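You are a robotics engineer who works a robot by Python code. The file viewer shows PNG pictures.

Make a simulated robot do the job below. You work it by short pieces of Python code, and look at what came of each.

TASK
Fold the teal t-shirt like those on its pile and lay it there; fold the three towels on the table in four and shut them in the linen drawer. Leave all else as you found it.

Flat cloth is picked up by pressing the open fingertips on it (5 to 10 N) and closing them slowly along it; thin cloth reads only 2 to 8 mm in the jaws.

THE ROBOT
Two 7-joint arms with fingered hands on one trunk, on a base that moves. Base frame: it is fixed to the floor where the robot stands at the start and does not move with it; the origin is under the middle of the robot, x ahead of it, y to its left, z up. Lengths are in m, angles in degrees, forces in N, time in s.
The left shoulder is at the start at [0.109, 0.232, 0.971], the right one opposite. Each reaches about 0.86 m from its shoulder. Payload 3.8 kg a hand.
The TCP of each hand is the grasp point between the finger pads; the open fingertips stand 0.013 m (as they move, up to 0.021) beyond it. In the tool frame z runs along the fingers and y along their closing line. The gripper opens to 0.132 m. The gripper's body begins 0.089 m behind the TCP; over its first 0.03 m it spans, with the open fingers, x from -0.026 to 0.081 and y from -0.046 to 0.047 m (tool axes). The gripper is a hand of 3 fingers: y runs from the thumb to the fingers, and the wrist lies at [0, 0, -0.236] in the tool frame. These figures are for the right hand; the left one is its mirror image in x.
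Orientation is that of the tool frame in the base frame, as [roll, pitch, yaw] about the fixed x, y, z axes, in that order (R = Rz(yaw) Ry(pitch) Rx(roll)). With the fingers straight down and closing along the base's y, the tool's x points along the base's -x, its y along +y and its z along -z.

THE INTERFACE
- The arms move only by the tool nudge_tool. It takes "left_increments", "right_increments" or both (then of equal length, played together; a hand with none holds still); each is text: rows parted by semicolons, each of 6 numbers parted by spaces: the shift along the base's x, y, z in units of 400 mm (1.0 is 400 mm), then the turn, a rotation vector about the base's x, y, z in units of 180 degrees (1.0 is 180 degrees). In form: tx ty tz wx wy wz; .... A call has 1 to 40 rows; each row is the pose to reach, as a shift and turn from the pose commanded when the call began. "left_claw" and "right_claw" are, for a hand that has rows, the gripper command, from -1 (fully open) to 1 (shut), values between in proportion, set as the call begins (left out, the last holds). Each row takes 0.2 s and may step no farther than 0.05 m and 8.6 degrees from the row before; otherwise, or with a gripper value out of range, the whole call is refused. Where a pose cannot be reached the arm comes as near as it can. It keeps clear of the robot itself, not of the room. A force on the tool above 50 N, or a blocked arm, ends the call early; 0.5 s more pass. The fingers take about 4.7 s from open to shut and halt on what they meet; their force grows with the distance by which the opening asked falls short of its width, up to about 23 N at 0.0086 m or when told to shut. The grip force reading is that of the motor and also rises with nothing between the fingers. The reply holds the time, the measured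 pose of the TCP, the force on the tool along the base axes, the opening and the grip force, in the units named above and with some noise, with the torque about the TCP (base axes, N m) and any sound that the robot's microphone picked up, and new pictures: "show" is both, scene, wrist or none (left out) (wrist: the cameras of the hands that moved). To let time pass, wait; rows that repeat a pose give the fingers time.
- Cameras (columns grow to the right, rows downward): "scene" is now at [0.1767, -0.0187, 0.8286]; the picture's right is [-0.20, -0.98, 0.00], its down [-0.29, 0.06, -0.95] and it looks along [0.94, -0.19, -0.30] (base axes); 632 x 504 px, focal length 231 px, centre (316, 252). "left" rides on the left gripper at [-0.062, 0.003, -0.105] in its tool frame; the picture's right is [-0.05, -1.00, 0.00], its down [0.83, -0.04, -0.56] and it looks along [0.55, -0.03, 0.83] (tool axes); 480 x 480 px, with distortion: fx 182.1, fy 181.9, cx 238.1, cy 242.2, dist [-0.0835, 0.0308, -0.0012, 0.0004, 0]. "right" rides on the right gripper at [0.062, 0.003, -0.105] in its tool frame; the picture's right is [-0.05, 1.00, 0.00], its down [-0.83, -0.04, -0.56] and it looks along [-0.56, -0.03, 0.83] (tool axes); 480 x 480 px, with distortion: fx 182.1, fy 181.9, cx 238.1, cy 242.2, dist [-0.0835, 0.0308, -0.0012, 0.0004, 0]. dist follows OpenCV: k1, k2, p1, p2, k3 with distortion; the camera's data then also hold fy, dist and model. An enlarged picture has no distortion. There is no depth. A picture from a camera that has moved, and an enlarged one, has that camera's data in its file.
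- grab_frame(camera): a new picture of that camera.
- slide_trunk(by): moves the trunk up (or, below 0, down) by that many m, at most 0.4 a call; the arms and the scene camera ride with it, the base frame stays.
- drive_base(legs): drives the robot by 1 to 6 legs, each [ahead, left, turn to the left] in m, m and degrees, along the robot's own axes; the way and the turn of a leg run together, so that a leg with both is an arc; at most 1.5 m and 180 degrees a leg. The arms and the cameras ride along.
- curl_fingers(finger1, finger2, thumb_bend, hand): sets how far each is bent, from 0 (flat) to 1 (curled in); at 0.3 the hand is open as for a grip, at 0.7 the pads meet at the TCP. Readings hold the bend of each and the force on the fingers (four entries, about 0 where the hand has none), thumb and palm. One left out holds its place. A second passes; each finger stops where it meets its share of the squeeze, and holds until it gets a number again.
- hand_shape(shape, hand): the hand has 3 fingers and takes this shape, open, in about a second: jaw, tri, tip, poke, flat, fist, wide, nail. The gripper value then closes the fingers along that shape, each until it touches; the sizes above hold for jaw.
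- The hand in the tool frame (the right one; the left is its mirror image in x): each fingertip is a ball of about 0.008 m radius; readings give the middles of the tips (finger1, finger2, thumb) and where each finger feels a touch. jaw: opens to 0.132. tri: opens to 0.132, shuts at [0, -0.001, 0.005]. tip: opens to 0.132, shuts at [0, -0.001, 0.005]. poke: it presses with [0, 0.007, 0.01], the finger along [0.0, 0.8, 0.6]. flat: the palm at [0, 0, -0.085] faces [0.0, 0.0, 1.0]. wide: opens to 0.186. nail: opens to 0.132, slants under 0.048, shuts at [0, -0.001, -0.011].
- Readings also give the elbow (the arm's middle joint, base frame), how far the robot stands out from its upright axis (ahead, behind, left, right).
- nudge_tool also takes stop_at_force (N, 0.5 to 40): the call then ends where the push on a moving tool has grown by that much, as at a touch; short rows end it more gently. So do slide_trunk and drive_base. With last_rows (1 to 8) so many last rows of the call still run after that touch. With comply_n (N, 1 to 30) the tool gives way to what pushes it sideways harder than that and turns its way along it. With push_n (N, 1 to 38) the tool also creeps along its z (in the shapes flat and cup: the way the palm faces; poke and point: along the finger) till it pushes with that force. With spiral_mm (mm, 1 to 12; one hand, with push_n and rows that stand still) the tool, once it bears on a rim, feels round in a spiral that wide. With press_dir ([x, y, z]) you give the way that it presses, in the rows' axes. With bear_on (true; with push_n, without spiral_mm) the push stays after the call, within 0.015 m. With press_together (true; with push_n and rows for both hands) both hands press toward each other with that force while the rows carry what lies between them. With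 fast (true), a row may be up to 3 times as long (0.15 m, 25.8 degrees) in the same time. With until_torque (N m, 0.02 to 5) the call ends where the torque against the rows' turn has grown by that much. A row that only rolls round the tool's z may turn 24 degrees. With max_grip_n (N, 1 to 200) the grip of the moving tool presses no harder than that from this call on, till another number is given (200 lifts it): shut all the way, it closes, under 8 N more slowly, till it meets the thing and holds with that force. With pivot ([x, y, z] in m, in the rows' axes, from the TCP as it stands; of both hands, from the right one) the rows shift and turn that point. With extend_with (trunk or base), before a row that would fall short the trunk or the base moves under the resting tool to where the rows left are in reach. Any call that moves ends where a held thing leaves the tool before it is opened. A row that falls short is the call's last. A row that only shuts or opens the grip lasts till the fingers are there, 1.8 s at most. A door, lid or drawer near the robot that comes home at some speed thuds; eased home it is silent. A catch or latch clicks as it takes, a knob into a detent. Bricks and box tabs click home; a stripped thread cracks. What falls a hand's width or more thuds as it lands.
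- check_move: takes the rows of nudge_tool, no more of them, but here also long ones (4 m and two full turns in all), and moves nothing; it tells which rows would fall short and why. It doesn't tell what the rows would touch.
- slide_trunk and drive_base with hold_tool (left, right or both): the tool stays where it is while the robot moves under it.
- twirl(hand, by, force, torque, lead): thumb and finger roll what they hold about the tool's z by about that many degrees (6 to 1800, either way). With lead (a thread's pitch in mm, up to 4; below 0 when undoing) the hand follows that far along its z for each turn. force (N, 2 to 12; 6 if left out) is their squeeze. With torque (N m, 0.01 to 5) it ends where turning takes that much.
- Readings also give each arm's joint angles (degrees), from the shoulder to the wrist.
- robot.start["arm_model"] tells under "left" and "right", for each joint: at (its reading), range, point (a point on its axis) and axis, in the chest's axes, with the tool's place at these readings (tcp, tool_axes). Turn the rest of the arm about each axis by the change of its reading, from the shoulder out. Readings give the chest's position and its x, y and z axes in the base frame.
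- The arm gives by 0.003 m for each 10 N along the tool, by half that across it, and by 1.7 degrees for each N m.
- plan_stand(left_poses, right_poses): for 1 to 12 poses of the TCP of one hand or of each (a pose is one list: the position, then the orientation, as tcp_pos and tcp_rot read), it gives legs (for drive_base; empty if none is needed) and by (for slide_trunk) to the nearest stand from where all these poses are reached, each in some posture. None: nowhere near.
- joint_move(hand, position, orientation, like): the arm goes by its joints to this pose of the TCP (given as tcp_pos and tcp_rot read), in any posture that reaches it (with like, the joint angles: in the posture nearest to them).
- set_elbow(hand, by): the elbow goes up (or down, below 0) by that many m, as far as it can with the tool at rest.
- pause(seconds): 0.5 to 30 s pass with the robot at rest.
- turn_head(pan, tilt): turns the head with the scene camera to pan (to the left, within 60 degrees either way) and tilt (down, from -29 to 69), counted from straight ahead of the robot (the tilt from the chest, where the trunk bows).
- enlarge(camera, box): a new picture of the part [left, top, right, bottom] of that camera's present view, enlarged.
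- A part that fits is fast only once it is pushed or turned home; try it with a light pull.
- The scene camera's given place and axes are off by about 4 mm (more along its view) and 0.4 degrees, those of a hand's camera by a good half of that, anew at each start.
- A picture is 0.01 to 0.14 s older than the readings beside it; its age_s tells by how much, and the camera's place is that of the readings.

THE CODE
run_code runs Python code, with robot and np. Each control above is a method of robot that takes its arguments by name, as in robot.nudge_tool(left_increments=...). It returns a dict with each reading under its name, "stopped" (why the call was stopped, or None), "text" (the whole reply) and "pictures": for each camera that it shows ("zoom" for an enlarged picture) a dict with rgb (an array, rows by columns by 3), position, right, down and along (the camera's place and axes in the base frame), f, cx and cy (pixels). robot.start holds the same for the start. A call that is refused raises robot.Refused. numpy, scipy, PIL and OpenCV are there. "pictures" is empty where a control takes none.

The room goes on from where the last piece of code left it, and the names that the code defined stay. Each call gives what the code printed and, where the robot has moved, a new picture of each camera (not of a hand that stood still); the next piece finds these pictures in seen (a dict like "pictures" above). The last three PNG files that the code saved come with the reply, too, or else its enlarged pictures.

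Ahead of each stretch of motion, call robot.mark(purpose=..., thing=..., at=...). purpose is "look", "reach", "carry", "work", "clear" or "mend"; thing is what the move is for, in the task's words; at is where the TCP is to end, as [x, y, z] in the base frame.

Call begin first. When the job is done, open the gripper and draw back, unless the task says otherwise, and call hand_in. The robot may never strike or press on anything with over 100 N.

Request:
begin()

```text
The code runs in /workdir/runs/start0.
t: 0.0
left_tcp_pos: [0.5099, 0.1345, 0.9103]
left_tcp_rot: [179.9, -0.4, -179.7]
left_contact_force: [0.0, 0.0, 0.0]
left_moment: [0.0, 0.0, 0.0]
left_gripper_width: 0.1319
left_grasp_force: 0.0
left_shape: jaw
left_bend: [0.3, 0.3, 0.3]
left_finger forces: [0.0, 0.0, 0.0, 0.0, 0.0, 0.0]
left_fingertips: [[-0.0124, 0.074, 0.005], [0.0122, 0.0741, 0.0055], [-0.0005, -0.0748, 0.0037]]
left_joint angles: [145.0, 66.0, -83.9, 98.5, -65.4, 96.8, -25.1]
left_elbow: [0.3609, 0.3882, 1.1011]
right_tcp_pos: [0.4364, -0.2545, 0.8045]
right_tcp_rot: [-179.9, -0.4, -179.8]
right_contact_force: [0.0, 0.0, 0.0]
right_moment: [0.0, 0.0, 0.0]
right_gripper_width: 0.1319
right_grasp_force: 0.1
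right_shape: jaw
right_bend: [0.3, 0.3, 0.3]
right_finger forces: [0.0, 0.1, 0.1, 0.1, 0.0, 0.1]
right_fingertips: [[0.012, 0.0741, 0.0052], [-0.0123, 0.0734, 0.0051], [-0.0005, -0.0748, 0.0034]]
right_joint angles: [103.8, 88.6, -51.6, 125.0, 102.9, -96.9, -26.4]
right_elbow: [0.2821, -0.5061, 1.0]
trunk travel left (down, up): [-0.255, 0.226]
robot x, y, heading: [-0.0005, -0.0011, 0.2]
stands out: [0.6, 0.3, 0.45, 0.57]
chest position: [0.0631, 0.0005, 0.9607]
chest axes: [[0.8187, 0.0001, -0.5742], [-0.0003, 1.0, -0.0003], [0.5742, 0.0004, 0.8187]]
head pan, tilt: [-11.6, 17.3]
at 0 s; pictures: scene, right, left
```

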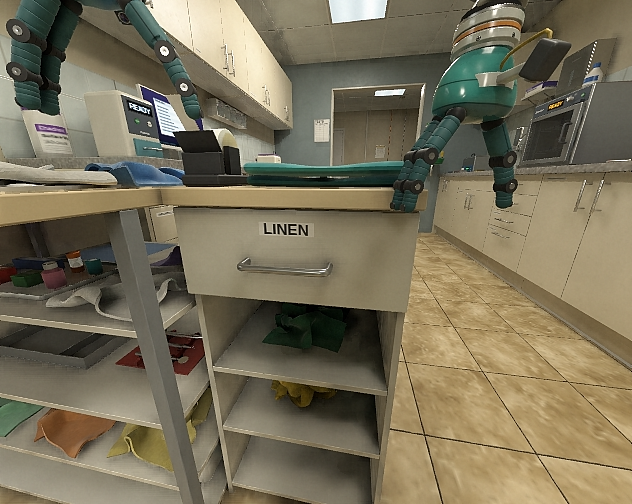

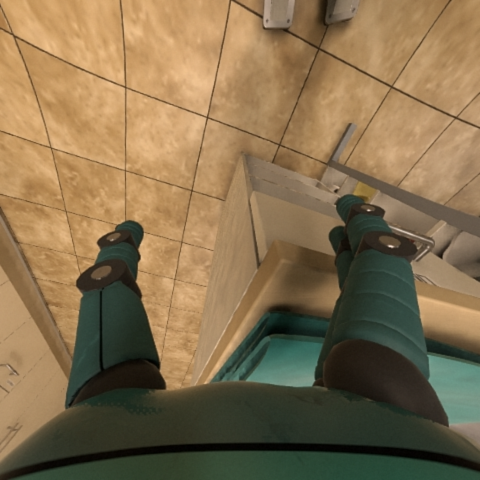

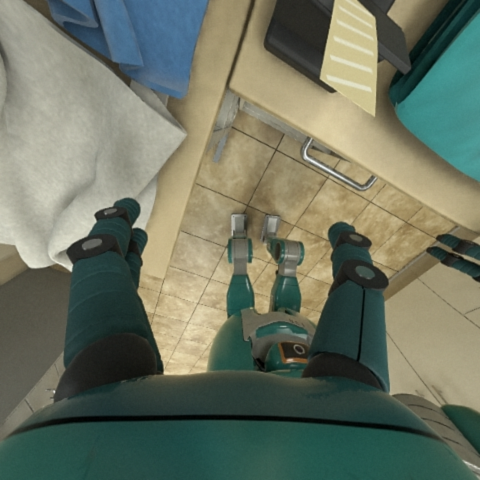

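```python
for k,v in robot.start.items():
    if k!='pictures': print(k, v)
for k,v in robot.start['pictures'].items():
    print(k, {a:b for a,b in v.items() if a!='rgb'})
print([m for m in dir(robot) if not m.startswith('_')])
```

```text
stopped None
text t: 0.0
left_tcp_pos: [0.5099, 0.1345, 0.9103]
left_tcp_rot: [179.9, -0.4, -179.7]
left_contact_force: [0.0, 0.0, 0.0]
left_moment: [0.0, 0.0, 0.0]
left_gripper_width: 0.1319
left_grasp_force: 0.0
left_shape: jaw
left_bend: [0.3, 0.3, 0.3]
left_finger forces: [0.0, 0.0, 0.0, 0.0, 0.0, 0.0]
left_fingertips: [[-0.0124, 0.074, 0.005], [0.0122, 0.0741, 0.0055], [-0.0005, -0.0748, 0.0037]]
left_joint angles: [145.0, 66.0, -83.9, 98.5, -65.4, 96.8, -25.1]
left_elbow: [0.3609, 0.3882, 1.1011]
right_tcp_pos: [0.4364, -0.2545, 0.8045]
right_tcp_rot: [-179.9, -0.4, -179.8]
right_contact_force: [0.0, 0.0, 0.0]
right_moment: [0.0, 0.0, 0.0]
right_gripper_width: 0.1319
right_grasp_force: 0.1
right_shape: jaw
right_bend: [0.3, 0.3, 0.3]
right_finger forces: [0.0, 0.1, 0.1, 0.1, 0.0, 0.1]
right_fingertips: [[0.012, 0.0741, 0.0052], [-0.0123, 0.0734, 0.0051], [-0.0005, -0.0748, 0.0034]]
right_joint angles: [103.8, 88.6, -51.6, 125.0, 102.9, -96.9, -26.4]
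right_elbow: [0.2821, -0.5061, 1.0]
trunk travel left (down, up): [-0.255, 0.226]
robot x, y, heading: [-0.0005, -0.0011, 0.2]
stands out: [0.6, 0.3, 0.45, 0.57]
chest position: [0.0631, 0.0005, 0.9607]
chest axes: [[0.8187, 0.0001, -0.5742], [-0.0003, 1.0, -0.0003], [0.5742, 0.0004, 0.8187]]
head pan, tilt: [-11.6, 17.3]
t 0.0
left_tcp_pos [0.5099, 0.1345, 0.9103]
left_tcp_rot [179.9, -0.4, -179.7]
left_contact_force [0.0, 0.0, 0.0]
left_moment [0.0, 0.0, 0.0]
left_gripper_width 0.1319
left_grasp_force 0.0
left_shape jaw
left_bend [0.3, 0.3, 0.3]
left_finger forces [0.0, 0.0, 0.0, 0.0, 0.0, 0.0]
left_fingertips [[-0.0124, 0.074, 0.005], [0.0122, 0.0741, 0.0055], [-0.0005, -0.0748, 0.0037]]
left_joint angles [145.0, 66.0, -83.9, 98.5, -65.4, 96.8, -25.1]
left_elbow [0.3609, 0.3882, 1.1011]
right_tcp_pos [0.4364, -0.2545, 0.8045]
right_tcp_rot [-179.9, -0.4, -179.8]
right_contact_force [0.0, 0.0, 0.0]
right_moment [0.0, 0.0, 0.0]
right_gripper_width 0.1319
right_grasp_force 0.1
right_shape jaw
right_bend [0.3, 0.3, 0.3]
right_finger forces [0.0, 0.1, 0.1, 0.1, 0.0, 0.1]
right_fingertips [[0.012, 0.0741, 0.0052], [-0.0123, 0.0734, 0.0051], [-0.0005, -0.0748, 0.0034]]
right_joint angles [103.8, 88.6, -51.6, 125.0, 102.9, -96.9, -26.4]
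right_elbow [0.2821, -0.5061, 1.0]
trunk travel left (down, up) [-0.255, 0.226]
robot x, y, heading [-0.0005, -0.0011, 0.2]
stands out [0.6, 0.3, 0.45, 0.57]
chest position [0.0631, 0.0005, 0.9607]
chest axes [[0.8187, 0.0001, -0.5742], [-0.0003, 1.0, -0.0003], [0.5742, 0.0004, 0.8187]]
head pan, tilt [-11.6, 17.3]
arm_model {'left': {'at': [144.95, 66.04, -83.9, 98.51, -65.43, 96.76, -25.05], 'range': [[-66.0, 170.0], [-23.0, 147.0], [-147.0, 147.0], [2.0, 144.0], [-164.0, 164.0], [-115.0, 115.0], [-172.0, 172.0]], 'point': [[0.0198, 0.1737, -0.0001], [0.0314, 0.2317, 0.0354], [0.068, 0.2859, 0.1067], [0.1633, 0.3879, 0.2864], [0.2029, 0.3151, 0.342], [0.2602, 0.1334, 0.4101], [0.2914, 0.1335, 0.3648]], 'axis': [[0.0002, -0.9553, -0.2957], [-0.8188, -0.1699, 0.5484], [-0.3776, -0.56, -0.7374], [0.8601, 0.0828, -0.5033], [-0.2833, 0.8981, -0.3364], [0.7434, 0.4272, 0.5146], [-0.5684, -0.0021, 0.8228]], 'slides': [False, False, False, False, False, False, False], 'tcp': [0.3945, 0.1339, 0.2156], 'tool_axes': [[-0.8228, -0.0041, -0.5684], [-0.0046, 1.0, -0.0006], [0.5684, 0.0021, -0.8228]]}, 'right': {'at': [103.78, 88.63, -51.63, 125.03, 102.92, -96.9, -26.41], 'range': [[-66.0, 170.0], [-23.0, 147.0], [-147.0, 147.0], [2.0, 144.0], [-164.0, 164.0], [-115.0, 115.0], [-172.0, 172.0]], 'point': [[0.0198, -0.1741, -0.0002], [0.0396, -0.2357, 0.024], [0.0695, -0.3211, 0.058], [0.1563, -0.5066, 0.1575], [0.2013, -0.4352, 0.2105], [0.2605, -0.2549, 0.2808], [0.2918, -0.2549, 0.2356]], 'axis': [[0.0001, -0.9554, 0.2953], [0.2385, -0.2868, -0.9278], [0.3092, -0.8833, 0.3525], [-0.7584, -0.0054, 0.6517], [0.2923, 0.8909, 0.3476], [0.7374, -0.4414, 0.5113], [0.5694, -0.001, -0.822]], 'slides': [False, False, False, False, False, False, False], 'tcp': [0.3951, -0.2551, 0.0866], 'tool_axes':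 [[-0.822, -0.0037, -0.5694], [-0.0025, 1.0, -0.0029], [0.5694, -0.001, -0.822]]}}
scene {'position': array([ 0.1767, -0.0187,  0.8286]), 'right': array([-2.016e-01, -9.795e-01,  3.000e-04]), 'down': array([-0.2919,  0.0598, -0.9546]), 'along': array([ 0.935 , -0.1925, -0.298 ]), 'f': 231.1, 'cx': 316.0, 'cy': 252.0, 'age_s': 0.022}
right {'position': array([ 0.3745, -0.2511,  0.9098]), 'right': array([ 0.0477,  0.9989, -0.0023]), 'down': array([ 0.8336, -0.0386,  0.5511]), 'along': array([ 0.5503, -0.0281, -0.8345]), 'f': 182.1, 'cx': 238.1, 'cy': 242.2, 'fy': 181.9, 'dist': array([-0.0835,  0.0308, -0.0012,  0.0004,  0.    ]), 'model': 'radial', 'age_s': 0.053}
left {'position': array([0.5737, 0.1389, 1.0144]), 'right': array([ 0.0564, -0.9984, -0.0016]), 'down': array([-0.8268, -0.0476,  0.5605]), 'along': array([-0.5597, -0.0304, -0.8282]), 'f': 182.1, 'cx': 238.1, 'cy': 242.2, 'fy': 181.9, 'dist': array([-0.0835,  0.0308, -0.0012,  0.0004,  0.    ]), 'model': 'radial', 'age_s': 0.051}
['Refused', 'start']
at 0 s; pictures: none, as the robot has not moved
```

```python
from PIL import Image
import cv2, json
def brief(r, keys=None):
    ks = keys or ['t','stopped','left_tcp_pos','left_tcp_rot','left_contact_force','left_gripper_width','right_tcp_pos','right_tcp_rot','right_contact_force','right_gripper_width','trunk travel left (down, up)','robot x, y, heading','chest position','head pan, tilt']
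    for k in ks:
        if k in r: print(k, r[k])
def save(p, name):
    Image.fromarray(np.asarray(p['rgb']).astype(np.uint8)).save(name)
robot.mark(purpose="look", thing="table with t-shirt and towels", at=[0.51,0.13,1.13])
r=robot.slide_trunk(by=0.22)
print(r['text'])
r=robot.turn_head(pan=30,tilt=30)
print(r['text'])
p=r['pictures']['scene']; print({a:b for a,b in p.items() if a!='rgb'})
```

```text
t: 3.3
left_tcp_pos: [0.5109, 0.1347, 1.1274]
left_tcp_rot: [179.8, -0.8, -179.8]
left_contact_force: [0.3, -0.4, 0.0]
left_moment: [0.06, 0.04, -0.01]
left_gripper_width: 0.1319
left_grasp_force: 0.1
left_shape: jaw
left_bend: [0.3, 0.3, 0.3]
left_finger forces: [0.0, 0.0, 0.0, 0.1, 0.1, 0.0]
left_fingertips: [[-0.0124, 0.074, 0.005], [0.0122, 0.0741, 0.0055], [-0.0005, -0.0748, 0.0037]]
left_joint angles: [105.8, 48.9, -66.8, 77.5, -77.5, 105.1, -35.7]
left_elbow: [0.321, 0.3491, 1.284]
right_tcp_pos: [0.4374, -0.2548, 1.0223]
right_tcp_rot: [-180.0, -0.4, -179.6]
right_contact_force: [0.0, 0.2, 0.0]
right_moment: [-0.04, -0.02, 0.0]
right_gripper_width: 0.1319
right_grasp_force: 0.1
right_shape: jaw
right_bend: [0.3, 0.3, 0.3]
right_finger forces: [0.1, 0.0, 0.0, 0.1, 0.1, 0.0]
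right_fingertips: [[0.012, 0.0741, 0.0052], [-0.0123, 0.0734, 0.0051], [-0.0005, -0.0748, 0.0034]]
right_joint angles: [73.8, 67.5, -45.3, 107.3, 92.7, -104.8, -34.9]
right_elbow: [0.25, -0.4749, 1.183]
trunk travel left (down, up): [-0.475, 0.006]
robot x, y, heading: [-0.0003, -0.0011, 0.2]
stands out: [0.6, 0.28, 0.42, 0.55]
chest position: [-0.0113, 0.0, 1.1793]
chest axes: [[0.9886, 0.0003, -0.1504], [-0.0003, 1.0, 0.0], [0.1504, 0.0, 0.9886]]
head pan, tilt: [-11.6, 17.3]
t: 4.7
left_tcp_pos: [0.51, 0.1348, 1.1295]
left_tcp_rot: [179.8, -0.6, -179.8]
left_contact_force: [0.2, 0.0, 0.0]
left_moment: [0.01, 0.03, 0.01]
left_gripper_width: 0.1319
left_grasp_force: 0.0
left_shape: jaw
left_bend: [0.3, 0.3, 0.3]
left_finger forces: [0.1, 0.1, 0.0, 0.1, 0.0, 0.0]
left_fingertips: [[-0.0124, 0.074, 0.005], [0.0122, 0.0741, 0.0055], [-0.0005, -0.0748, 0.0037]]
left_joint angles: [105.9, 49.0, -66.8, 77.7, -77.5, 105.1, -35.6]
left_elbow: [0.321, 0.349, 1.2849]
right_tcp_pos: [0.4363, -0.255, 1.0241]
right_tcp_rot: [-180.0, -0.2, -179.7]
right_contact_force: [0.1, -0.1, 0.2]
right_moment: [0.03, 0.01, 0.0]
right_gripper_width: 0.1319
right_grasp_force: 0.0
right_shape: jaw
right_bend: [0.3, 0.3, 0.3]
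right_finger forces: [0.1, 0.1, 0.0, 0.0, 0.0, 0.0]
right_fingertips: [[0.012, 0.0741, 0.0052], [-0.0123, 0.0734, 0.0051], [-0.0005, -0.0748, 0.0034]]
right_joint angles: [73.9, 67.6, -45.3, 107.4, 92.7, -104.8, -34.8]
right_elbow: [0.2498, -0.475, 1.1839]
trunk travel left (down, up): [-0.475, 0.006]
robot x, y, heading: [-0.0005, -0.0011, 0.2]
stands out: [0.6, 0.28, 0.42, 0.55]
chest position: [-0.0122, 0.0002, 1.1794]
chest axes: [[0.9887, 0.0003, -0.1497], [-0.0003, 1.0, 0.0], [0.1497, 0.0, 0.9887]]
head pan, tilt: [29.9, 30.0]
{'position': array([0.1876, 0.0458, 1.0599]), 'right': array([ 0.4987, -0.8668,  0.    ]), 'down': array([-0.4337, -0.2495, -0.8658]), 'along': array([ 0.7505,  0.4318, -0.5003]), 'f': 231.1, 'cx': 316.0, 'cy': 252.0, 'age_s': 0.022}
at 5 s; pictures: scene, right, left
```

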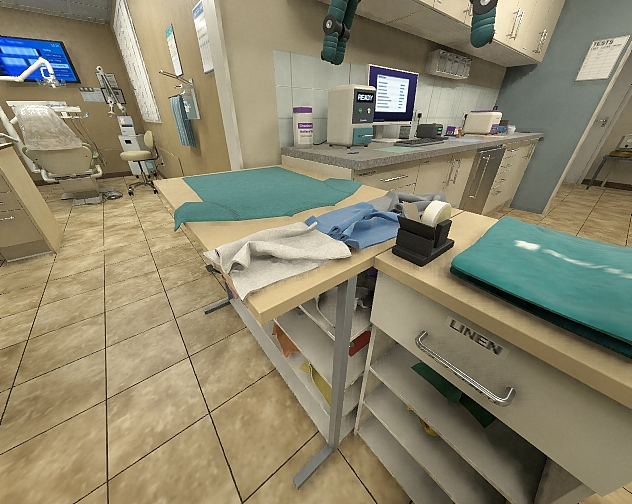

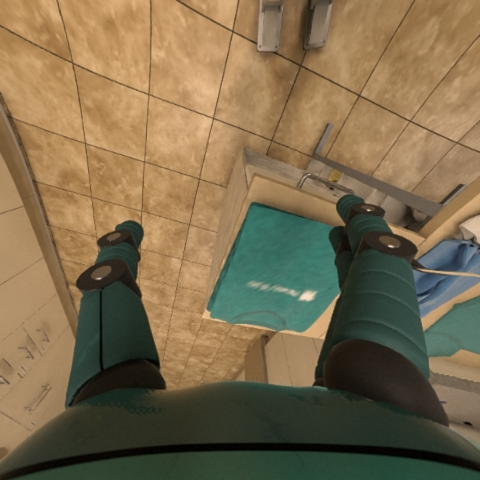

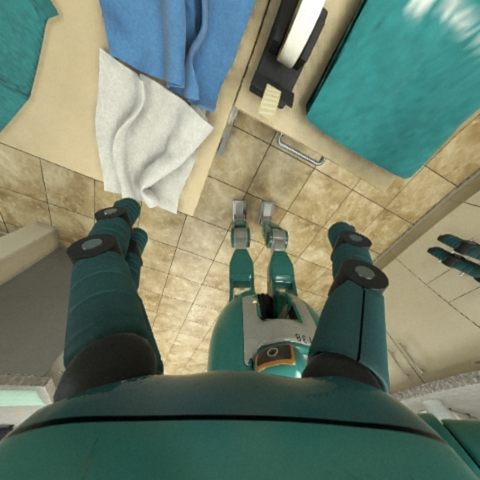

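```python
def cam(p): return {a:(np.round(b,4).tolist() if isinstance(b,np.ndarray) else b) for a,b in p.items() if a!='rgb'}
S1=seen['scene']; L1=seen['left']; R1=seen['right']
z=robot.enlarge(camera='scene',box=[140,140,400,320]); Z1=z['pictures']['zoom']; print(cam(Z1), Z1['rgb'].shape); save(Z1,'z1.png')
z=robot.enlarge(camera='scene',box=[280,160,500,300]); Z2=z['pictures']['zoom']; save(Z2,'z2.png')
z=robot.enlarge(camera='right',box=[190,170,380,360]); Z3=z['pictures']['zoom']; save(Z3,'z3.png')
```

```text
{'position': [0.1876, 0.0458, 1.0599], 'right': [0.4987, -0.8668, 0.0], 'down': [-0.4337, -0.2495, -0.8658], 'along': [0.7505, 0.4318, -0.5003], 'f': 561.6, 'cx': 427.8, 'cy': 305.5, 'age_s': 0.022} (504, 632, 3)
at 5 s; pictures: z1.png, z2.png, z3.png
```

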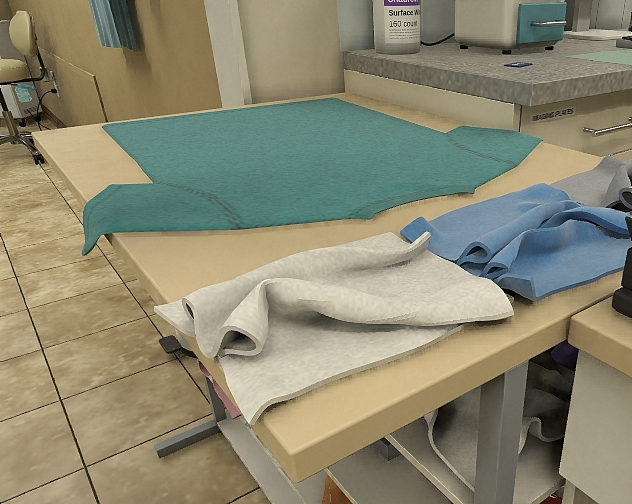

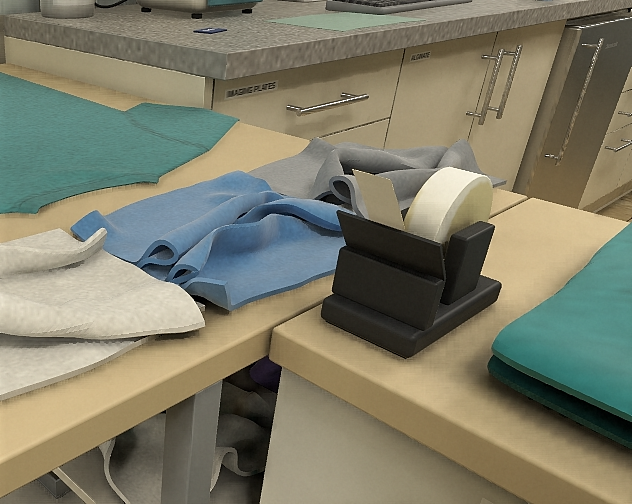

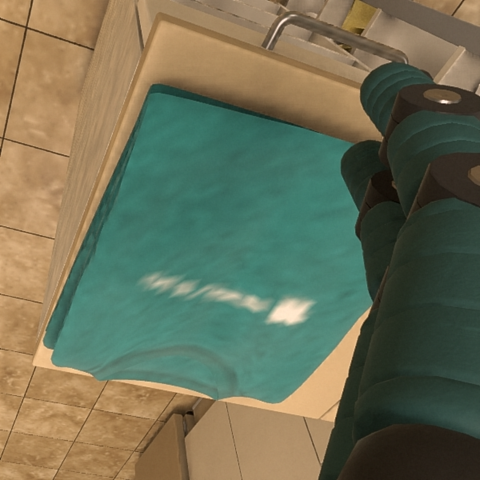

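```python
def ray(p,u,v):
    f=p['f']; fy=p.get('fy',f)
    if 'dist' in p and p['dist'] is not None:
        K=np.array([[f,0,p['cx']],[0,fy,p['cy']],[0,0,1.]])
        x,y=cv2.undistortPointsIter(np.array([[[u,v]]],float),K,np.array(p['dist'],float),None,None,(cv2.TERM_CRITERIA_COUNT|cv2.TERM_CRITERIA_EPS,100,1e-9))[0,0]
    else:
        x,y=(u-p['cx'])/f,(v-p['cy'])/fy
    d=x*np.array(p['right'])+y*np.array(p['down'])+np.array(p['along'])
    return np.array(p['position'],float), d/np.linalg.norm(d)
def onz(p,u,v,z):
    o,d=ray(p,u,v); return o+d*(z-o[2])/d[2]
def proj(p,P):
    P=np.atleast_2d(np.array(P,float))-np.array(p['position'])
    X=P@np.array(p['right']);Y=P@np.array(p['down']);Z=P@np.array(p['along'])
    Zs=np.where(Z>1e-3,Z,1e-3)
    x=X/Zs;y=Y/Zs
    if 'dist' in p and p['dist'] is not None:
        k1,k2,p1,p2,k3=p['dist']; r2=x*x+y*y
        k=1+k1*r2+k2*r2*r2+k3*r2**3
        x,y=x*k+2*p1*x*y+p2*(r2+2*x*x), y*k+p1*(r2+2*y*y)+2*p2*x*y
    uv=np.stack([p['f']*x+p['cx'],p.get('fy',p['f'])*y+p['cy']],-1)
    uv[Z<=1e-3]=-1e4
    return uv
def tri(*obs):
    A=np.zeros((3,3));b=np.zeros(3);rs=[]
    for p,u,v in obs:
        o,d=ray(p,u,v);M=np.eye(3)-np.outer(d,d);A+=M;b+=M@o;rs.append((o,M))
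    X=np.linalg.solve(A,b)
    return X,[round(float(np.linalg.norm(M@(X-o))),4) for o,M in rs]
def up(p,box,s,name):
    im=Image.fromarray(np.asarray(p['rgb']).astype(np.uint8)).crop(box).resize(((box[2]-box[0])*s,(box[3]-box[1])*s),Image.BICUBIC); im.save(name)
S0=robot.start['pictures']['scene'];L0=robot.start['pictures']['left'];R0=robot.start['pictures']['right']
print('table corner',tri((S1,260,318),(L1,193,218),(L0,163,279)))
print('cab corner left',tri((S1,374,256),(L1,234,106),(L0,228,89)))
print('cab right front', tri((Z3,162,17),(S0,428,193),(R0,275,241)))
print('white towel corner',tri((Z1,514,313),(L1,213,128),(L0,186,133)))
up(L1,(0,0,240,240),4,'a.png'); up(L1,(200,0,480,240),4,'b.png')
```

```text
table corner (array([0.35746235, 0.24382107, 0.80935628]), [0.0056, 0.0027, 0.0038])
cab corner left (array([0.59940941, 0.14813787, 0.81511363]), [0.0027, 0.0013, 0.0015])
cab right front (array([ 0.44747717, -0.22629543,  0.80933323]), [0.0018, 0.005, 0.0063])
white towel corner (array([0.56284549, 0.18510069, 0.8259941 ]), [0.0041, 0.0034, 0.0011])
at 5 s; pictures: a.png, b.png
```

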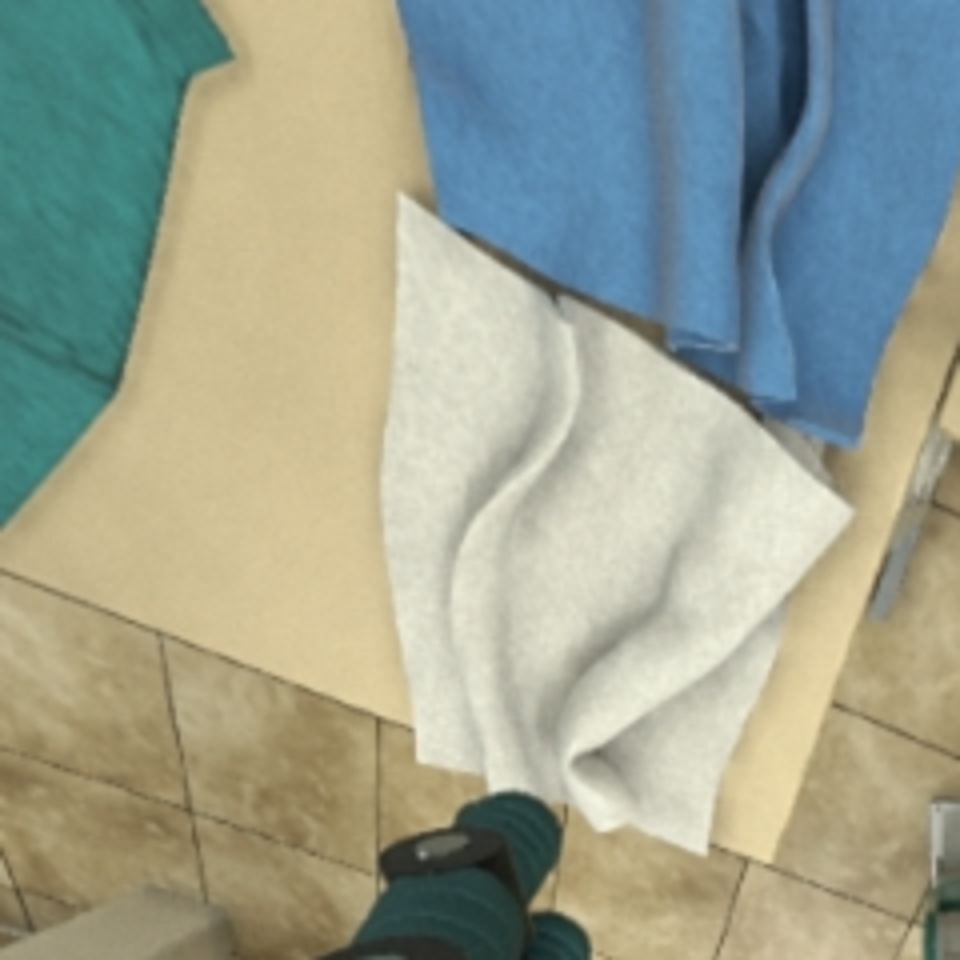

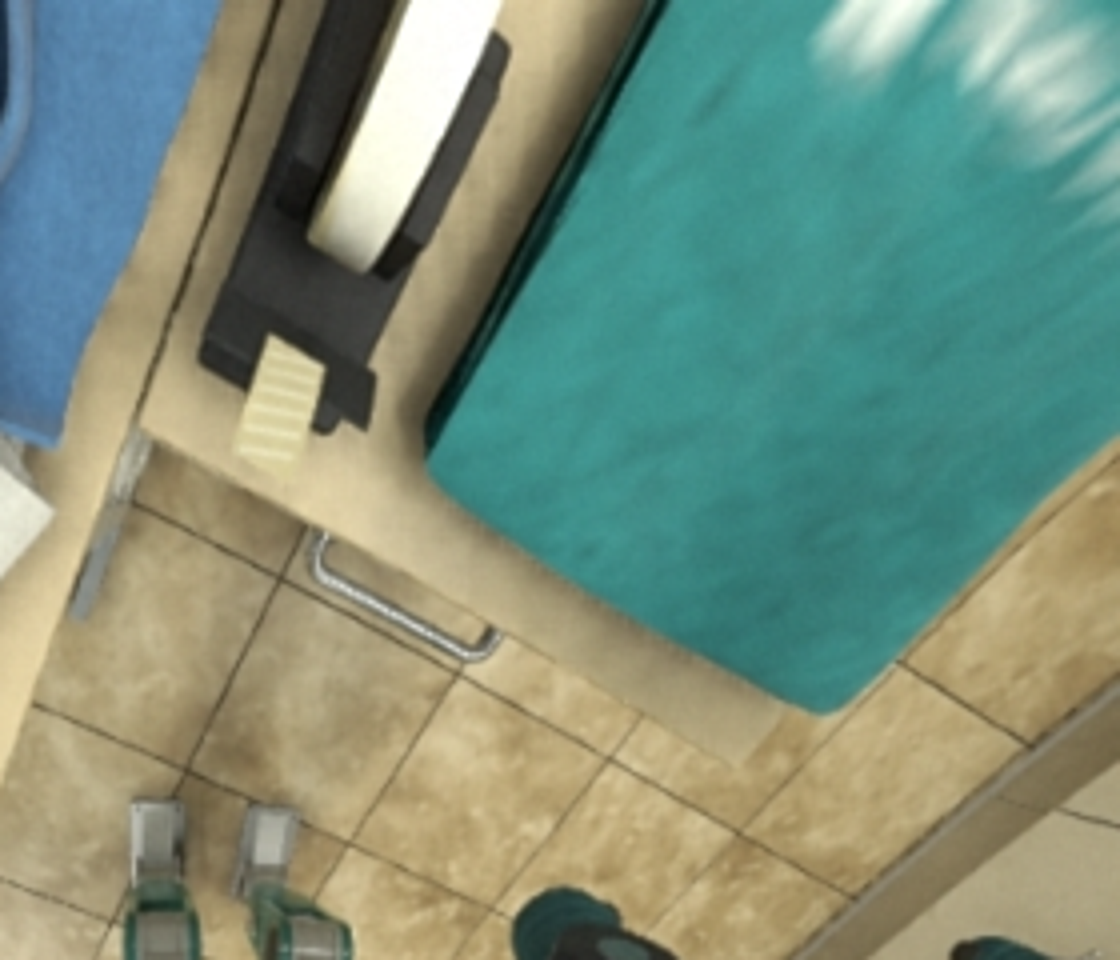

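```python
ZT=0.81
for n,(p,u,v) in dict(c0=(Z1,297,457),c1=(Z1,31,132),c2=(Z1,345,93),cabL=(Z2,272,330),cabFar=(Z2,530,197),cabRF=(Z3,162,17),cabRB=(Z3,33,365), e=(Z1,108,238)).items():
    print(n,onz(p,u,v,ZT).round(3))
print(onz(L1,0,142.5,ZT),onz(L1,192.5,216,ZT),onz(L1,269,0,ZT), onz(L1,234.5,107,ZT), onz(L1,383,191,ZT))
```

```text
c0 [0.364 0.239 0.81 ]
c1 [0.759 1.249 0.81 ]
c2 [1.405 0.992 0.81 ]
cabL [0.605 0.145 0.81 ]
cabFar [ 1.017 -0.013  0.81 ]
cabRF [ 0.449 -0.226  0.81 ]
cabRB [ 0.853 -0.381  0.81 ]
e [0.515 0.648 0.81 ]
[0.51037502 0.64154887 0.81      ] [0.36084206 0.24607208 0.81      ] [0.7299033 0.1024645 0.81     ] [0.59840634 0.14856042 0.81      ] [ 0.45776605 -0.22111587  0.81      ]
at 5 s; pictures: none, as the robot has not moved
```

```python
TH=np.radians(-21.4); O=np.array([0.361,0.243])
def setT():
    global Aax,Bax,RT
    Aax=np.array([np.cos(TH),np.sin(TH),0]);Bax=np.array([-np.sin(TH),np.cos(TH),0]);RT=np.stack([Aax,Bax,[0,0,1]],1)
setT()
def W(a,b,z): return np.array([O[0],O[1],0])+a*Aax+b*Bax+np.array([0,0,z])
def T(P):
    P=np.array(P,float); d=P-np.array([O[0],O[1],0]); return d@RT
def ortho(p,ar,br,z=None,res=0.001,name=None,grid=0.1,marks=()):
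    z=ZT if z is None else z
    aa=np.arange(ar[1],ar[0],-res); bb=np.arange(br[1],br[0],-res)
    B,A=np.meshgrid(bb,aa)
    P=np.array([O[0],O[1],z])+A.reshape(-1,1)*Aax+B.reshape(-1,1)*Bax
    uv=proj(p,P).astype(np.float32)
    im=cv2.remap(np.asarray(p['rgb']).astype(np.uint8),uv[:,0].reshape(A.shape),uv[:,1].reshape(A.shape),cv2.INTER_CUBIC)
    im=np.ascontiguousarray(im)
    if grid:
        ov=im.copy()
        for a in np.arange(np.ceil(ar[0]/grid)*grid,ar[1],grid):
            y=int(round((ar[1]-a)/res)); cv2.line(ov,(0,y),(im.shape[1],y),(255,0,0),1)
        for b in np.arange(np.ceil(br[0]/grid)*grid,br[1],grid):
            x=int(round((br[1]-b)/res)); cv2.line(ov,(x,0),(x,im.shape[0]),(255,0,0),1)
        im=cv2.addWeighted(im,0.7,ov,0.3,0)
        for a in np.arange(np.ceil(ar[0]/grid)*grid,ar[1],grid):
            y=int(round((ar[1]-a)/res)); cv2.putText(im,'%.2f'%a,(2,y-2),0,0.4,(255,255,0),1)
        for b in np.arange(np.ceil(br[0]/grid)*grid,br[1],grid):
            x=int(round((br[1]-b)/res)); cv2.putText(im,'%.2f'%b,(x+2,12),0,0.4,(255,255,0),1)
    for a,b in marks:
        cv2.circle(im,(int((br[1]-b)/res),int((ar[1]-a)/res)),4,(255,0,255),1)
    if name: Image.fromarray(im).save(name)
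    return im
ortho(Z1,(-0.1,0.8),(-0.1,1.2),name='a.png')
ortho(L1,(-0.1,0.8),(-0.55,0.75),name='b.png')
ortho(Z3,(0.15,0.8),(-0.55,0.1),z=0.85,name='c.png');
print(T([0,0,0]))
```

```text
[-0.24744609 -0.35796708  0.        ]
at 5 s; pictures: a.png, b.png, c.png
```

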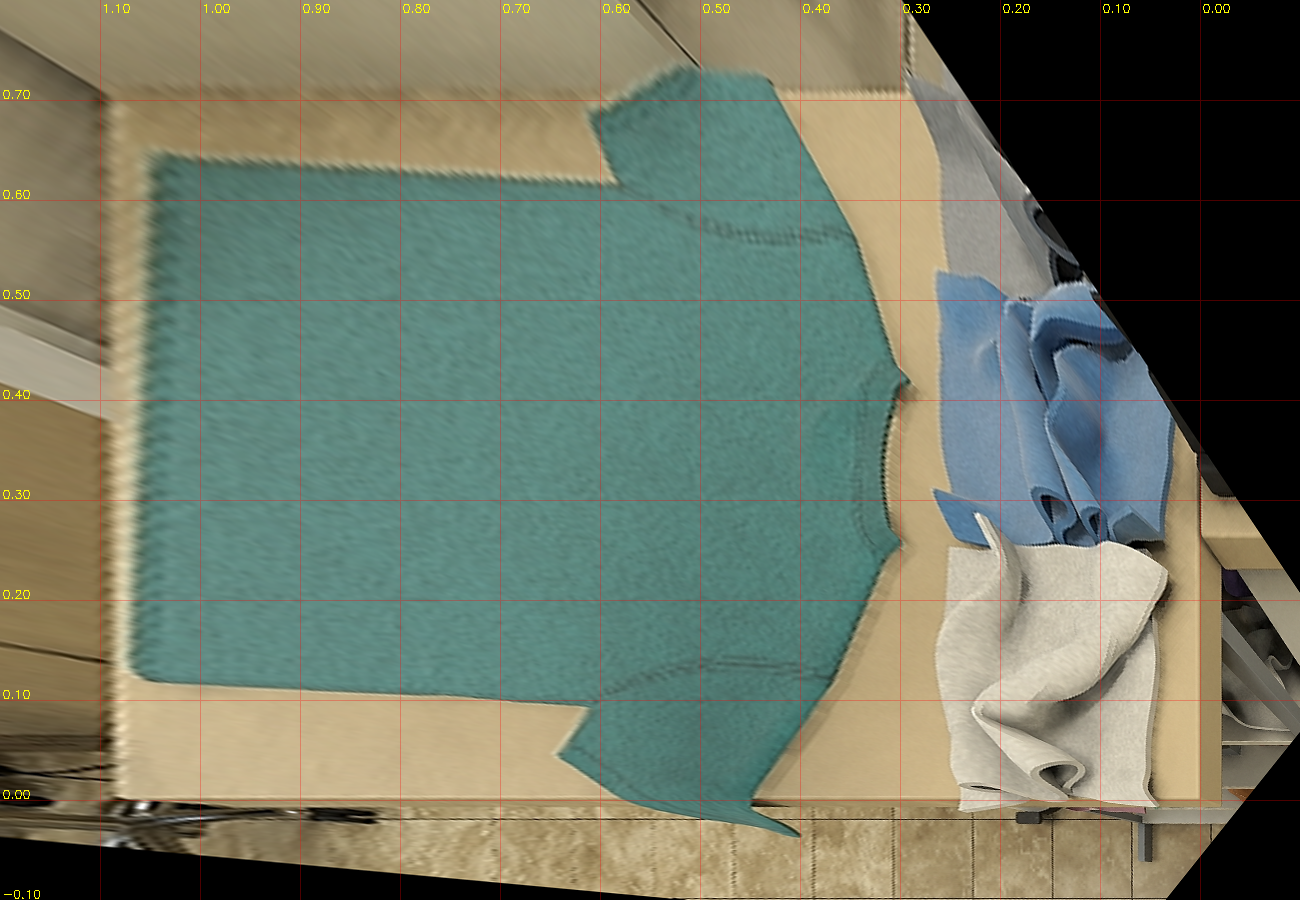

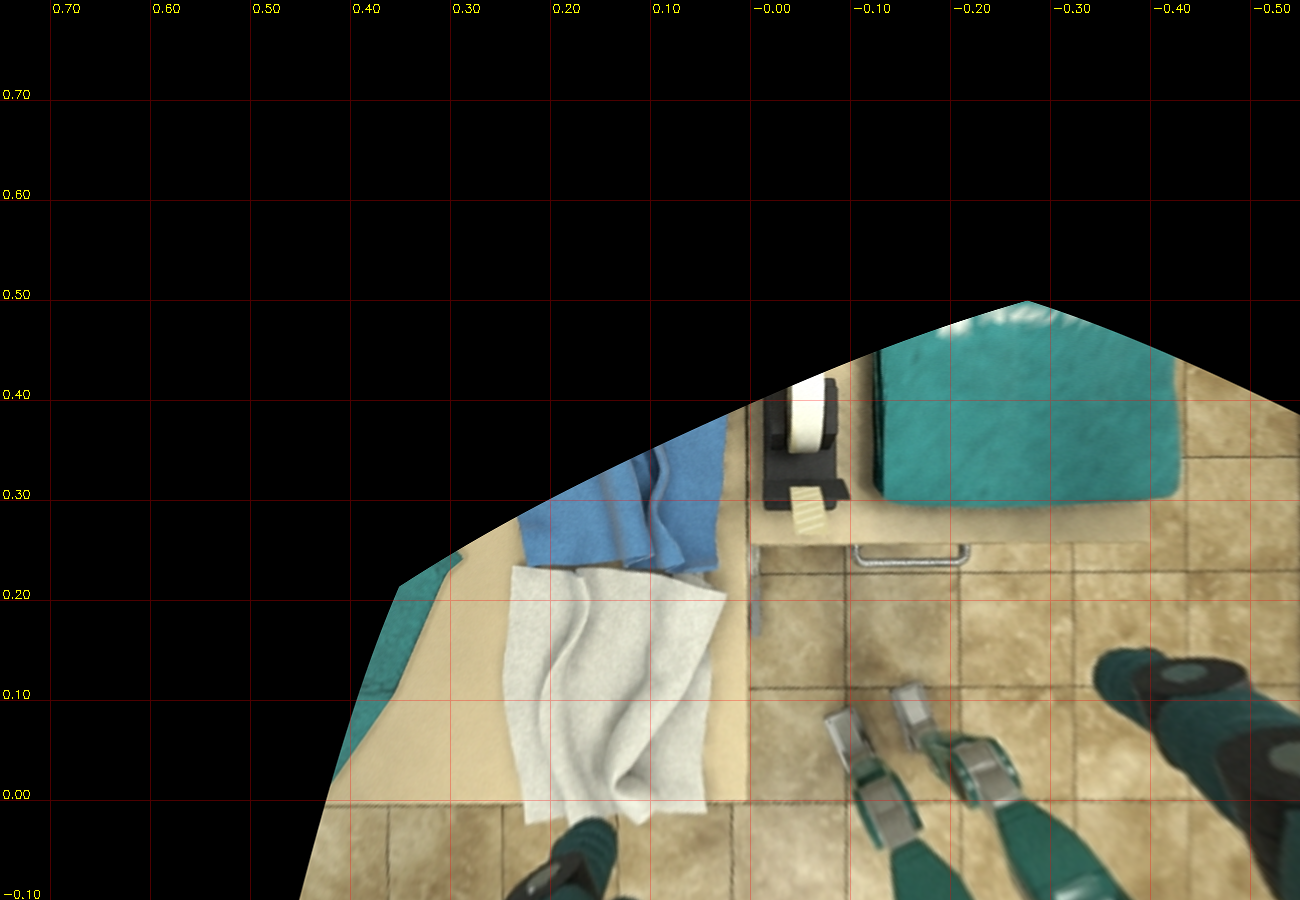

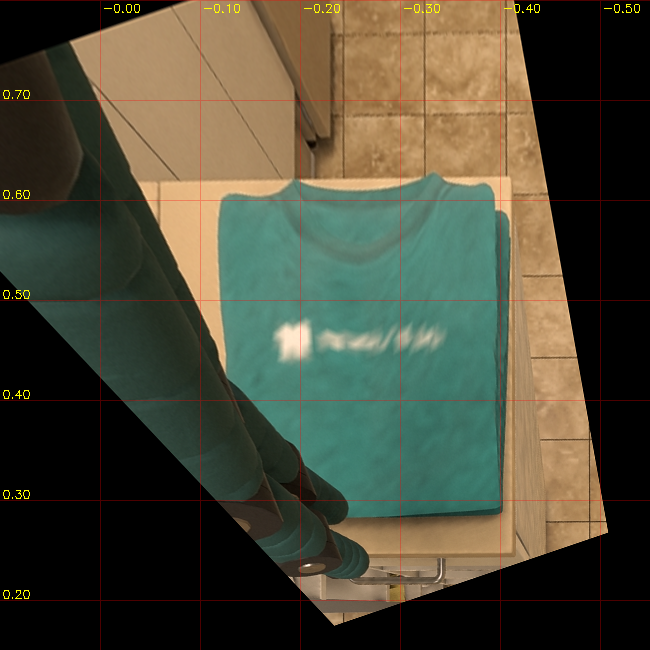

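```python
import time
print('toes',onz(L1,239,201,0.04),onz(L1,268,202,0.04))
print('table foot tip',T(onz(S1,296,486,0.02)),T(onz(S1,206,312,0.02)), 'leg',T(onz(S1,333,447,0.03)))
print('shelf bottom', T(onz(S1,329,440,0.08)))
z=robot.enlarge(camera='scene',box=[180,250,440,500]); Z4=z['pictures']['zoom']; save(Z4,'a.png')
z=robot.enlarge(camera='scene',box=[430,190,632,380]); Z5=z['pictures']['zoom']; save(Z5,'b.png')
z=robot.enlarge(camera='scene',box=[240,90,560,230]); Z6=z['pictures']['zoom']; save(Z6,'c.png')
```

```text
toes [0.10621481 0.11068408 0.04      ] [ 0.11103388 -0.09003177  0.04      ]
table foot tip [0.0290483  0.00575906 0.02      ] [0.03736405 1.00372606 0.02      ] leg [0.1905803  0.00443991 0.03      ]
shelf bottom [0.17950029 0.01586806 0.08      ]
at 5 s; pictures: a.png, b.png, c.png
```

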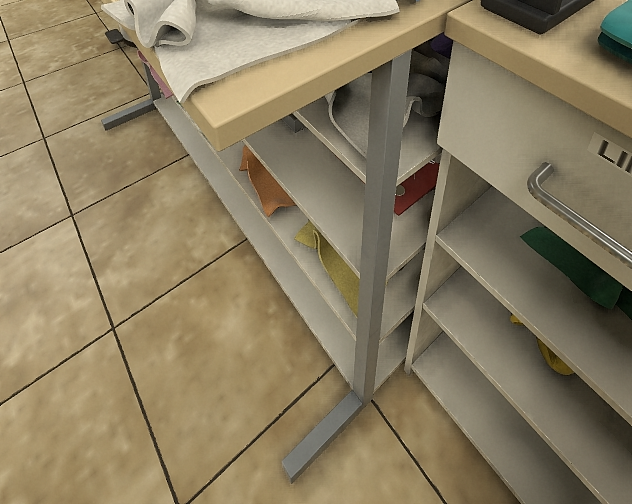

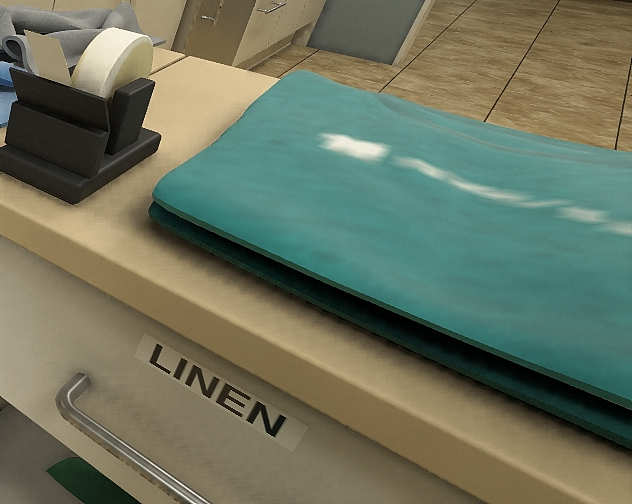

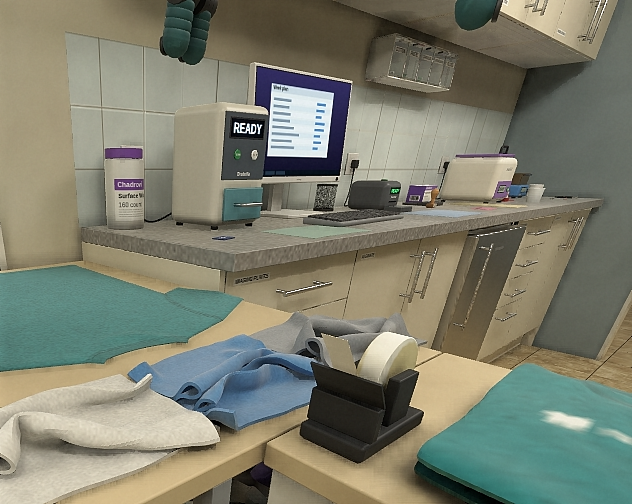

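```python
for n,obs in dict(nl=((Z5,154,193),(L1,306,116)),fl=((Z5,298,70),(Z3,277,402)),nr=((Z3,148,92),(L1,406,178)),logo=((Z5,355,146),(Z3,291,311))).items():
    X,e=tri(*obs); print(n,T(X).round(3),e)
print('fr',T(onz(Z3,52,362,0.84)))
# handle
for n,obs in dict(hl=((S0,240,267),(S1,418,343),(L1,279,144)),hr=((S0,328,273),(S1,503,405),(L1,319,164))).items():
    X,e=tri(*obs); print(n,T(X).round(3),e)
from scipy.spatial.transform import Rotation as Rot
def Rdown(yawT=0,tilt=0,roll=0):
    # tool orientation: fingers down, closing line (tool y) along table b turned by yawT; tilt: fingertips lean toward turned +a; roll: toward turned +b
    R0=np.diag([-1.,1,-1])
    return RT@Rot.from_euler('z',yawT,degrees=True).as_matrix()@Rot.from_euler('x',roll,degrees=True).as_matrix()@Rot.from_euler('y',-tilt,degrees=True).as_matrix()@R0
def eul(R): return Rot.from_matrix(R).as_euler('xyz',degrees=True).round(2).tolist()
def pose(a,b,z,R): return W(a,b,z).round(4).tolist()+eul(R)
t0=time.time()
for tilt in (0,20,40):
    r=robot.plan_stand(left_poses=[pose(0.61,1.02,0.825,Rdown(0,tilt)),pose(0.14,1.03,0.825,Rdown(0,0))],right_poses=[pose(0.67,0.48,0.825,Rdown(0,tilt)),pose(0.03,0.48,0.825,Rdown(0,0))])
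    print(tilt,r if r is None else {k:v for k,v in r.items() if k!='pictures'})
print(time.time()-t0)
```

```text
nl [ 0.298 -0.129  0.845] [0.0041, 0.0041]
fl [ 0.603 -0.123  0.852] [0.0022, 0.0022]
nr [ 0.301 -0.399  0.834] [0.0009, 0.0009]
logo [ 0.453 -0.198  0.856] [0.0006, 0.0006]
fr [ 0.62701066 -0.38831501  0.84      ]
hl [ 0.236 -0.138  0.699] [0.0013, 0.0033, 0.002]
hr [ 0.241 -0.273  0.693] [0.003, 0.004, 0.0055]
0 {'stopped': None, 'text': 'legs: None\nby: None', 'legs': None, 'by': None}
20 {'stopped': None, 'text': 'legs: None\nby: None', 'legs': None, 'by': None}
40 {'stopped': None, 'text': 'legs: None\nby: None', 'legs': None, 'by': None}
0.3776373863220215
at 5 s; pictures: scene
```

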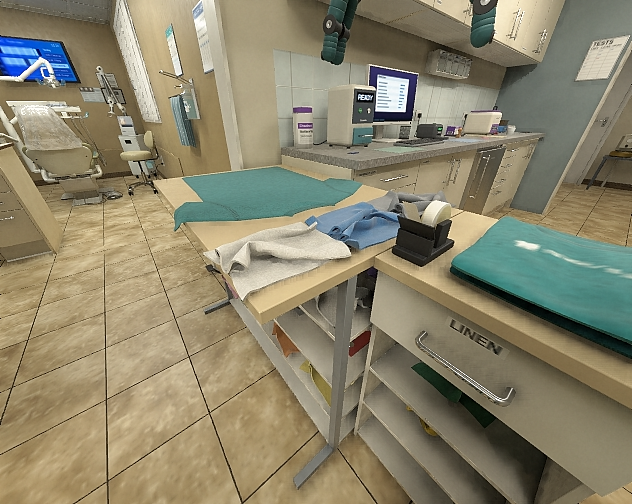

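```python
from scipy.optimize import least_squares
AM=robot.start['arm_model']
def fk(side,q,full=False):
    m=AM[side]; R=np.eye(3); t=np.zeros(3); pts=[]
    for i in range(7):
        ax=np.array(m['axis'][i]); ax=ax/np.linalg.norm(ax); p=np.array(m['point'][i])
        pts.append(R@p+t)
        Ri=Rot.from_rotvec(ax*np.radians(q[i]-m['at'][i])).as_matrix()
        t=R@(p-Ri@p)+t; R=R@Ri
    P=R@np.array(m['tcp'])+t; Rt=R@np.array(m['tool_axes']).T
    return (P,Rt,pts) if full else (P,Rt)
def chest_of(r): return np.array(r['chest position']), np.array(r['chest axes']).T
st=robot.grab_frame(camera='scene'); print(st.keys())
```

```text
dict_keys(['stopped', 'text', 'taken', 'pictures'])
at 5 s; pictures: none, as the robot has not moved
```

```python
c,Rc=np.array([-0.0122,0.0002,1.1794]),np.array([[0.9887,0.0003,-0.1497],[-0.0003,1,0],[0.1497,0,0.9887]]).T
P,Rt,pts=fk('left',[105.9,49.0,-66.8,77.7,-77.5,105.1,-35.6],True); print(c+Rc@P, eul(Rc@Rt)); print(np.round([c+Rc@p for p in pts],3))
for a in (0.2,0.3,0.4,0.5,0.6,0.67):
  for tilt in (0,30):
    r=robot.plan_stand(right_poses=[pose(a,0.48,0.825,Rdown(0,tilt))],left_poses=[pose(a,0.9,0.825,Rdown(0,tilt))])
    print(a,tilt,r['legs'],r['by'])
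```

```text
[0.50954078 0.1349431  1.12938384] [179.73, -0.64, -179.78]
[[0.007 0.174 1.176]
 [0.03  0.235 1.198]
 [0.114 0.277 1.222]
 [0.321 0.349 1.285]
 [0.397 0.292 1.315]
 [0.512 0.134 1.366]
 [0.512 0.134 1.311]]
0.2 0 [[0.375, 0.675, 0.0]] 0.0
0.2 30 [[0.375, 0.6, 0.0]] 0.0
0.3 0 [[0.375, 0.6, 0.0], [0.0, 0.0, -15.0]] -0.1
0.3 30 [[0.3, 0.6, 0.0]] -0.2
0.4 0 [[0.45, 0.825, 0.0], [0.0, 0.0, -15.0]] -0.1
0.4 30 [[0.375, 0.675, 0.0]] -0.1
0.5 0 [[0.525, 0.975, 0.0], [0.0, 0.0, -15.0]] -0.1
0.5 30 [[0.45, 0.825, 0.0], [0.0, 0.0, -15.0]] -0.1
0.6 0 None None
0.6 30 [[0.525, 0.975, 0.0], [0.0, 0.0, -15.0]] -0.1
0.67 0 None None
0.67 30 None None
at 5 s; pictures: scene
```

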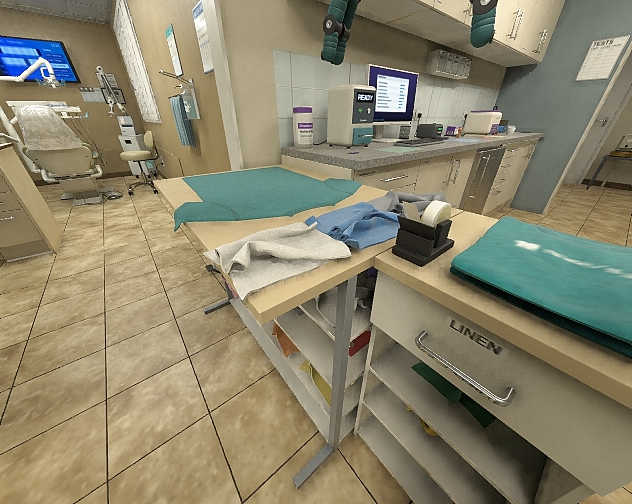

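```python
def chest_model(zc):
    f=(1.1794-zc)/(1.1794-0.9607); x=-0.0122+f*0.0753; pit=8.6+f*26.44
    return np.array([x,0,zc]),Rot.from_euler('y',pit,degrees=True).as_matrix()
def chest_at(a,b,hd,zc):
    c,Rc=chest_model(zc); Rb=RT@Rot.from_euler('z',hd,degrees=True).as_matrix()
    return W(a,b,0)+Rb@c, Rb@Rc
QL=[105.9,49.0,-66.8,77.7,-77.5,105.1,-35.6]; QR=[73.9,67.6,-45.3,107.4,92.7,-104.8,-34.8]
def ik(side,P,R,ch,q0,margin=3):
    c,Rc=ch; Pl=Rc.T@(P-c); Rl=Rc.T@R
    rg=np.array(AM[side]['range']); lo=rg[:,0]+margin; hi=rg[:,1]-margin; lo[3]=12
    q0=np.clip(np.array(q0,float),lo+1e-3,hi-1e-3)
    def f(q):
        p,r=fk(side,q); return np.concatenate([(p-Pl)*100,Rot.from_matrix(r@Rl.T).as_rotvec()*20,(q-q0)*0.001])
    s=least_squares(f,q0,bounds=(lo,hi),max_nfev=60)
    p,r=fk(side,s.x)
    return s.x,np.linalg.norm(p-Pl),np.degrees(np.linalg.norm(Rot.from_matrix(r@Rl.T).as_rotvec()))
def test(side,lst,ch,q0=None):
    q=q0 if q0 is not None else (QL if side=='left' else QR)
    for (a,b,z,yaw,tilt,*rl) in lst:
        q,e,er=ik(side,W(a,b,z),Rdown(yaw,tilt,*rl),ch,q)
        print('  ',side,(a,b,z,yaw,tilt,*rl),'err %.3f %.1f'%(e,er),np.round(q).astype(int).tolist())
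    return q
for sa,zc in ((-0.22,1.18),(-0.18,1.10),(-0.14,1.08)):
    ch=chest_at(sa,0.76,0,zc); print(sa,zc)
    test('right',[(0.03,0.49,0.83,0,0),(0.2,0.49,0.98,0,0),(0.40,0.48,0.84,0,-20),(0.66,0.48,0.83,0,30),(0.68,0.48,0.83,0,40),(0.3,0.48,0.84,0,40)],ch)
    test('left',[(0.14,1.02,0.83,0,0),(0.34,1.02,0.84,0,-20),(0.61,1.0,0.83,0,30),(0.4,1.0,0.84,0,40)],ch)
```

```text
-0.22 1.18
   right (0.03, 0.49, 0.83, 0, 0) err 0.000 0.0 [14, 55, -20, 141, 57, -109, -33]
   right (0.2, 0.49, 0.98, 0, 0) err 0.000 0.0 [57, 61, -29, 112, 82, -112, -36]
   right (0.4, 0.48, 0.84, 0, -20) err 0.026 8.7 [86, 26, -83, 12, 100, -89, -87]
   right (0.66, 0.48, 0.83, 0, 30) err 0.089 14.8 [82, 24, -88, 12, 97, -28, -82]
   right (0.68, 0.48, 0.83, 0, 40) err 0.096 11.7 [81, 23, -88, 12, 94, -20, -78]
   right (0.3, 0.48, 0.84, 0, 40) err 0.000 0.0 [55, 71, -69, 116, 29, -57, -13]
   left (0.14, 1.02, 0.83, 0, 0) err 0.000 0.0 [69, 74, -79, 122, -104, 71, -25]
   left (0.34, 1.02, 0.84, 0, -20) err 0.001 0.3 [85, 24, -74, 12, -88, 98, -86]
   left (0.61, 1.0, 0.83, 0, 30) err 0.051 9.8 [83, 21, -90, 12, -82, 33, -79]
   left (0.4, 1.0, 0.84, 0, 40) err 0.000 0.0 [74, 58, -85, 93, -141, 49, -14]
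-0.18 1.1
   right (0.03, 0.49, 0.83, 0, 0) err 0.039 13.2 [26, 66, -6, 141, 89, -112, -26]
   right (0.2, 0.49, 0.98, 0, 0) err 0.000 0.0 [73, 77, -26, 124, 102, -112, -25]
   right (0.4, 0.48, 0.84, 0, -20) err 0.000 0.0 [91, 41, -54, 39, 79, -111, -74]
   right (0.66, 0.48, 0.83, 0, 30) err 0.025 6.1 [98, 30, -85, 12, 99, -45, -86]
   right (0.68, 0.48, 0.83, 0, 40) err 0.022 4.5 [97, 29, -88, 12, 101, -34, -85]
   right (0.3, 0.48, 0.84, 0, 40) err 0.000 0.0 [74, 89, -73, 136, 36, -62, -5]
   left (0.14, 1.02, 0.83, 0, 0) err 0.000 0.0 [82, 89, -72, 141, -95, 76, -18]
   left (0.34, 1.02, 0.84, 0, -20) err 0.000 0.0 [92, 55, -72, 69, -79, 101, -56]
   left (0.61, 1.0, 0.83, 0, 30) err 0.000 0.0 [98, 34, -76, 28, -97, 53, -73]
   left (0.4, 1.0, 0.84, 0, 40) err 0.000 0.0 [81, 73, -73, 116, -137, 63, -13]
-0.14 1.08
   right (0.03, 0.49, 0.83, 0, 0) err 0.049 16.4 [-63, 118, 69, 141, 104, -70, -30]
   right (0.2, 0.49, 0.98, 0, 0) err 0.000 0.0 [-45, 122, 85, 125, 116, -89, -32]
   right (0.4, 0.48, 0.84, 0, -20) err 0.045 14.8 [-63, 144, 74, 82, 118, -75, -61]
   right (0.66, 0.48, 0.83, 0, 30) err 0.128 16.7 [-63, 144, 65, 80, 86, -22, -46]
   right (0.68, 0.48, 0.83, 0, 40) err 0.139 13.1 [-63, 144, 64, 81, 71, -17, -32]
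   right (0.3, 0.48, 0.84, 0, 40) err 0.000 0.0 [-63, 124, 64, 139, 35, -56, 7]
   left (0.14, 1.02, 0.83, 0, 0) err 0.016 5.4 [42, 68, -13, 141, -92, 112, -20]
   left (0.34, 1.02, 0.84, 0, -20) err 0.000 0.0 [82, 59, -49, 85, -87, 112, -45]
   left (0.61, 1.0, 0.83, 0, 30) err 0.000 0.0 [89, 47, -56, 60, -119, 66, -57]
   left (0.4, 1.0, 0.84, 0, 40) err 0.000 0.0 [65, 73, -48, 127, -138, 76, -19]
at 5 s; pictures: none, as the robot has not moved
```

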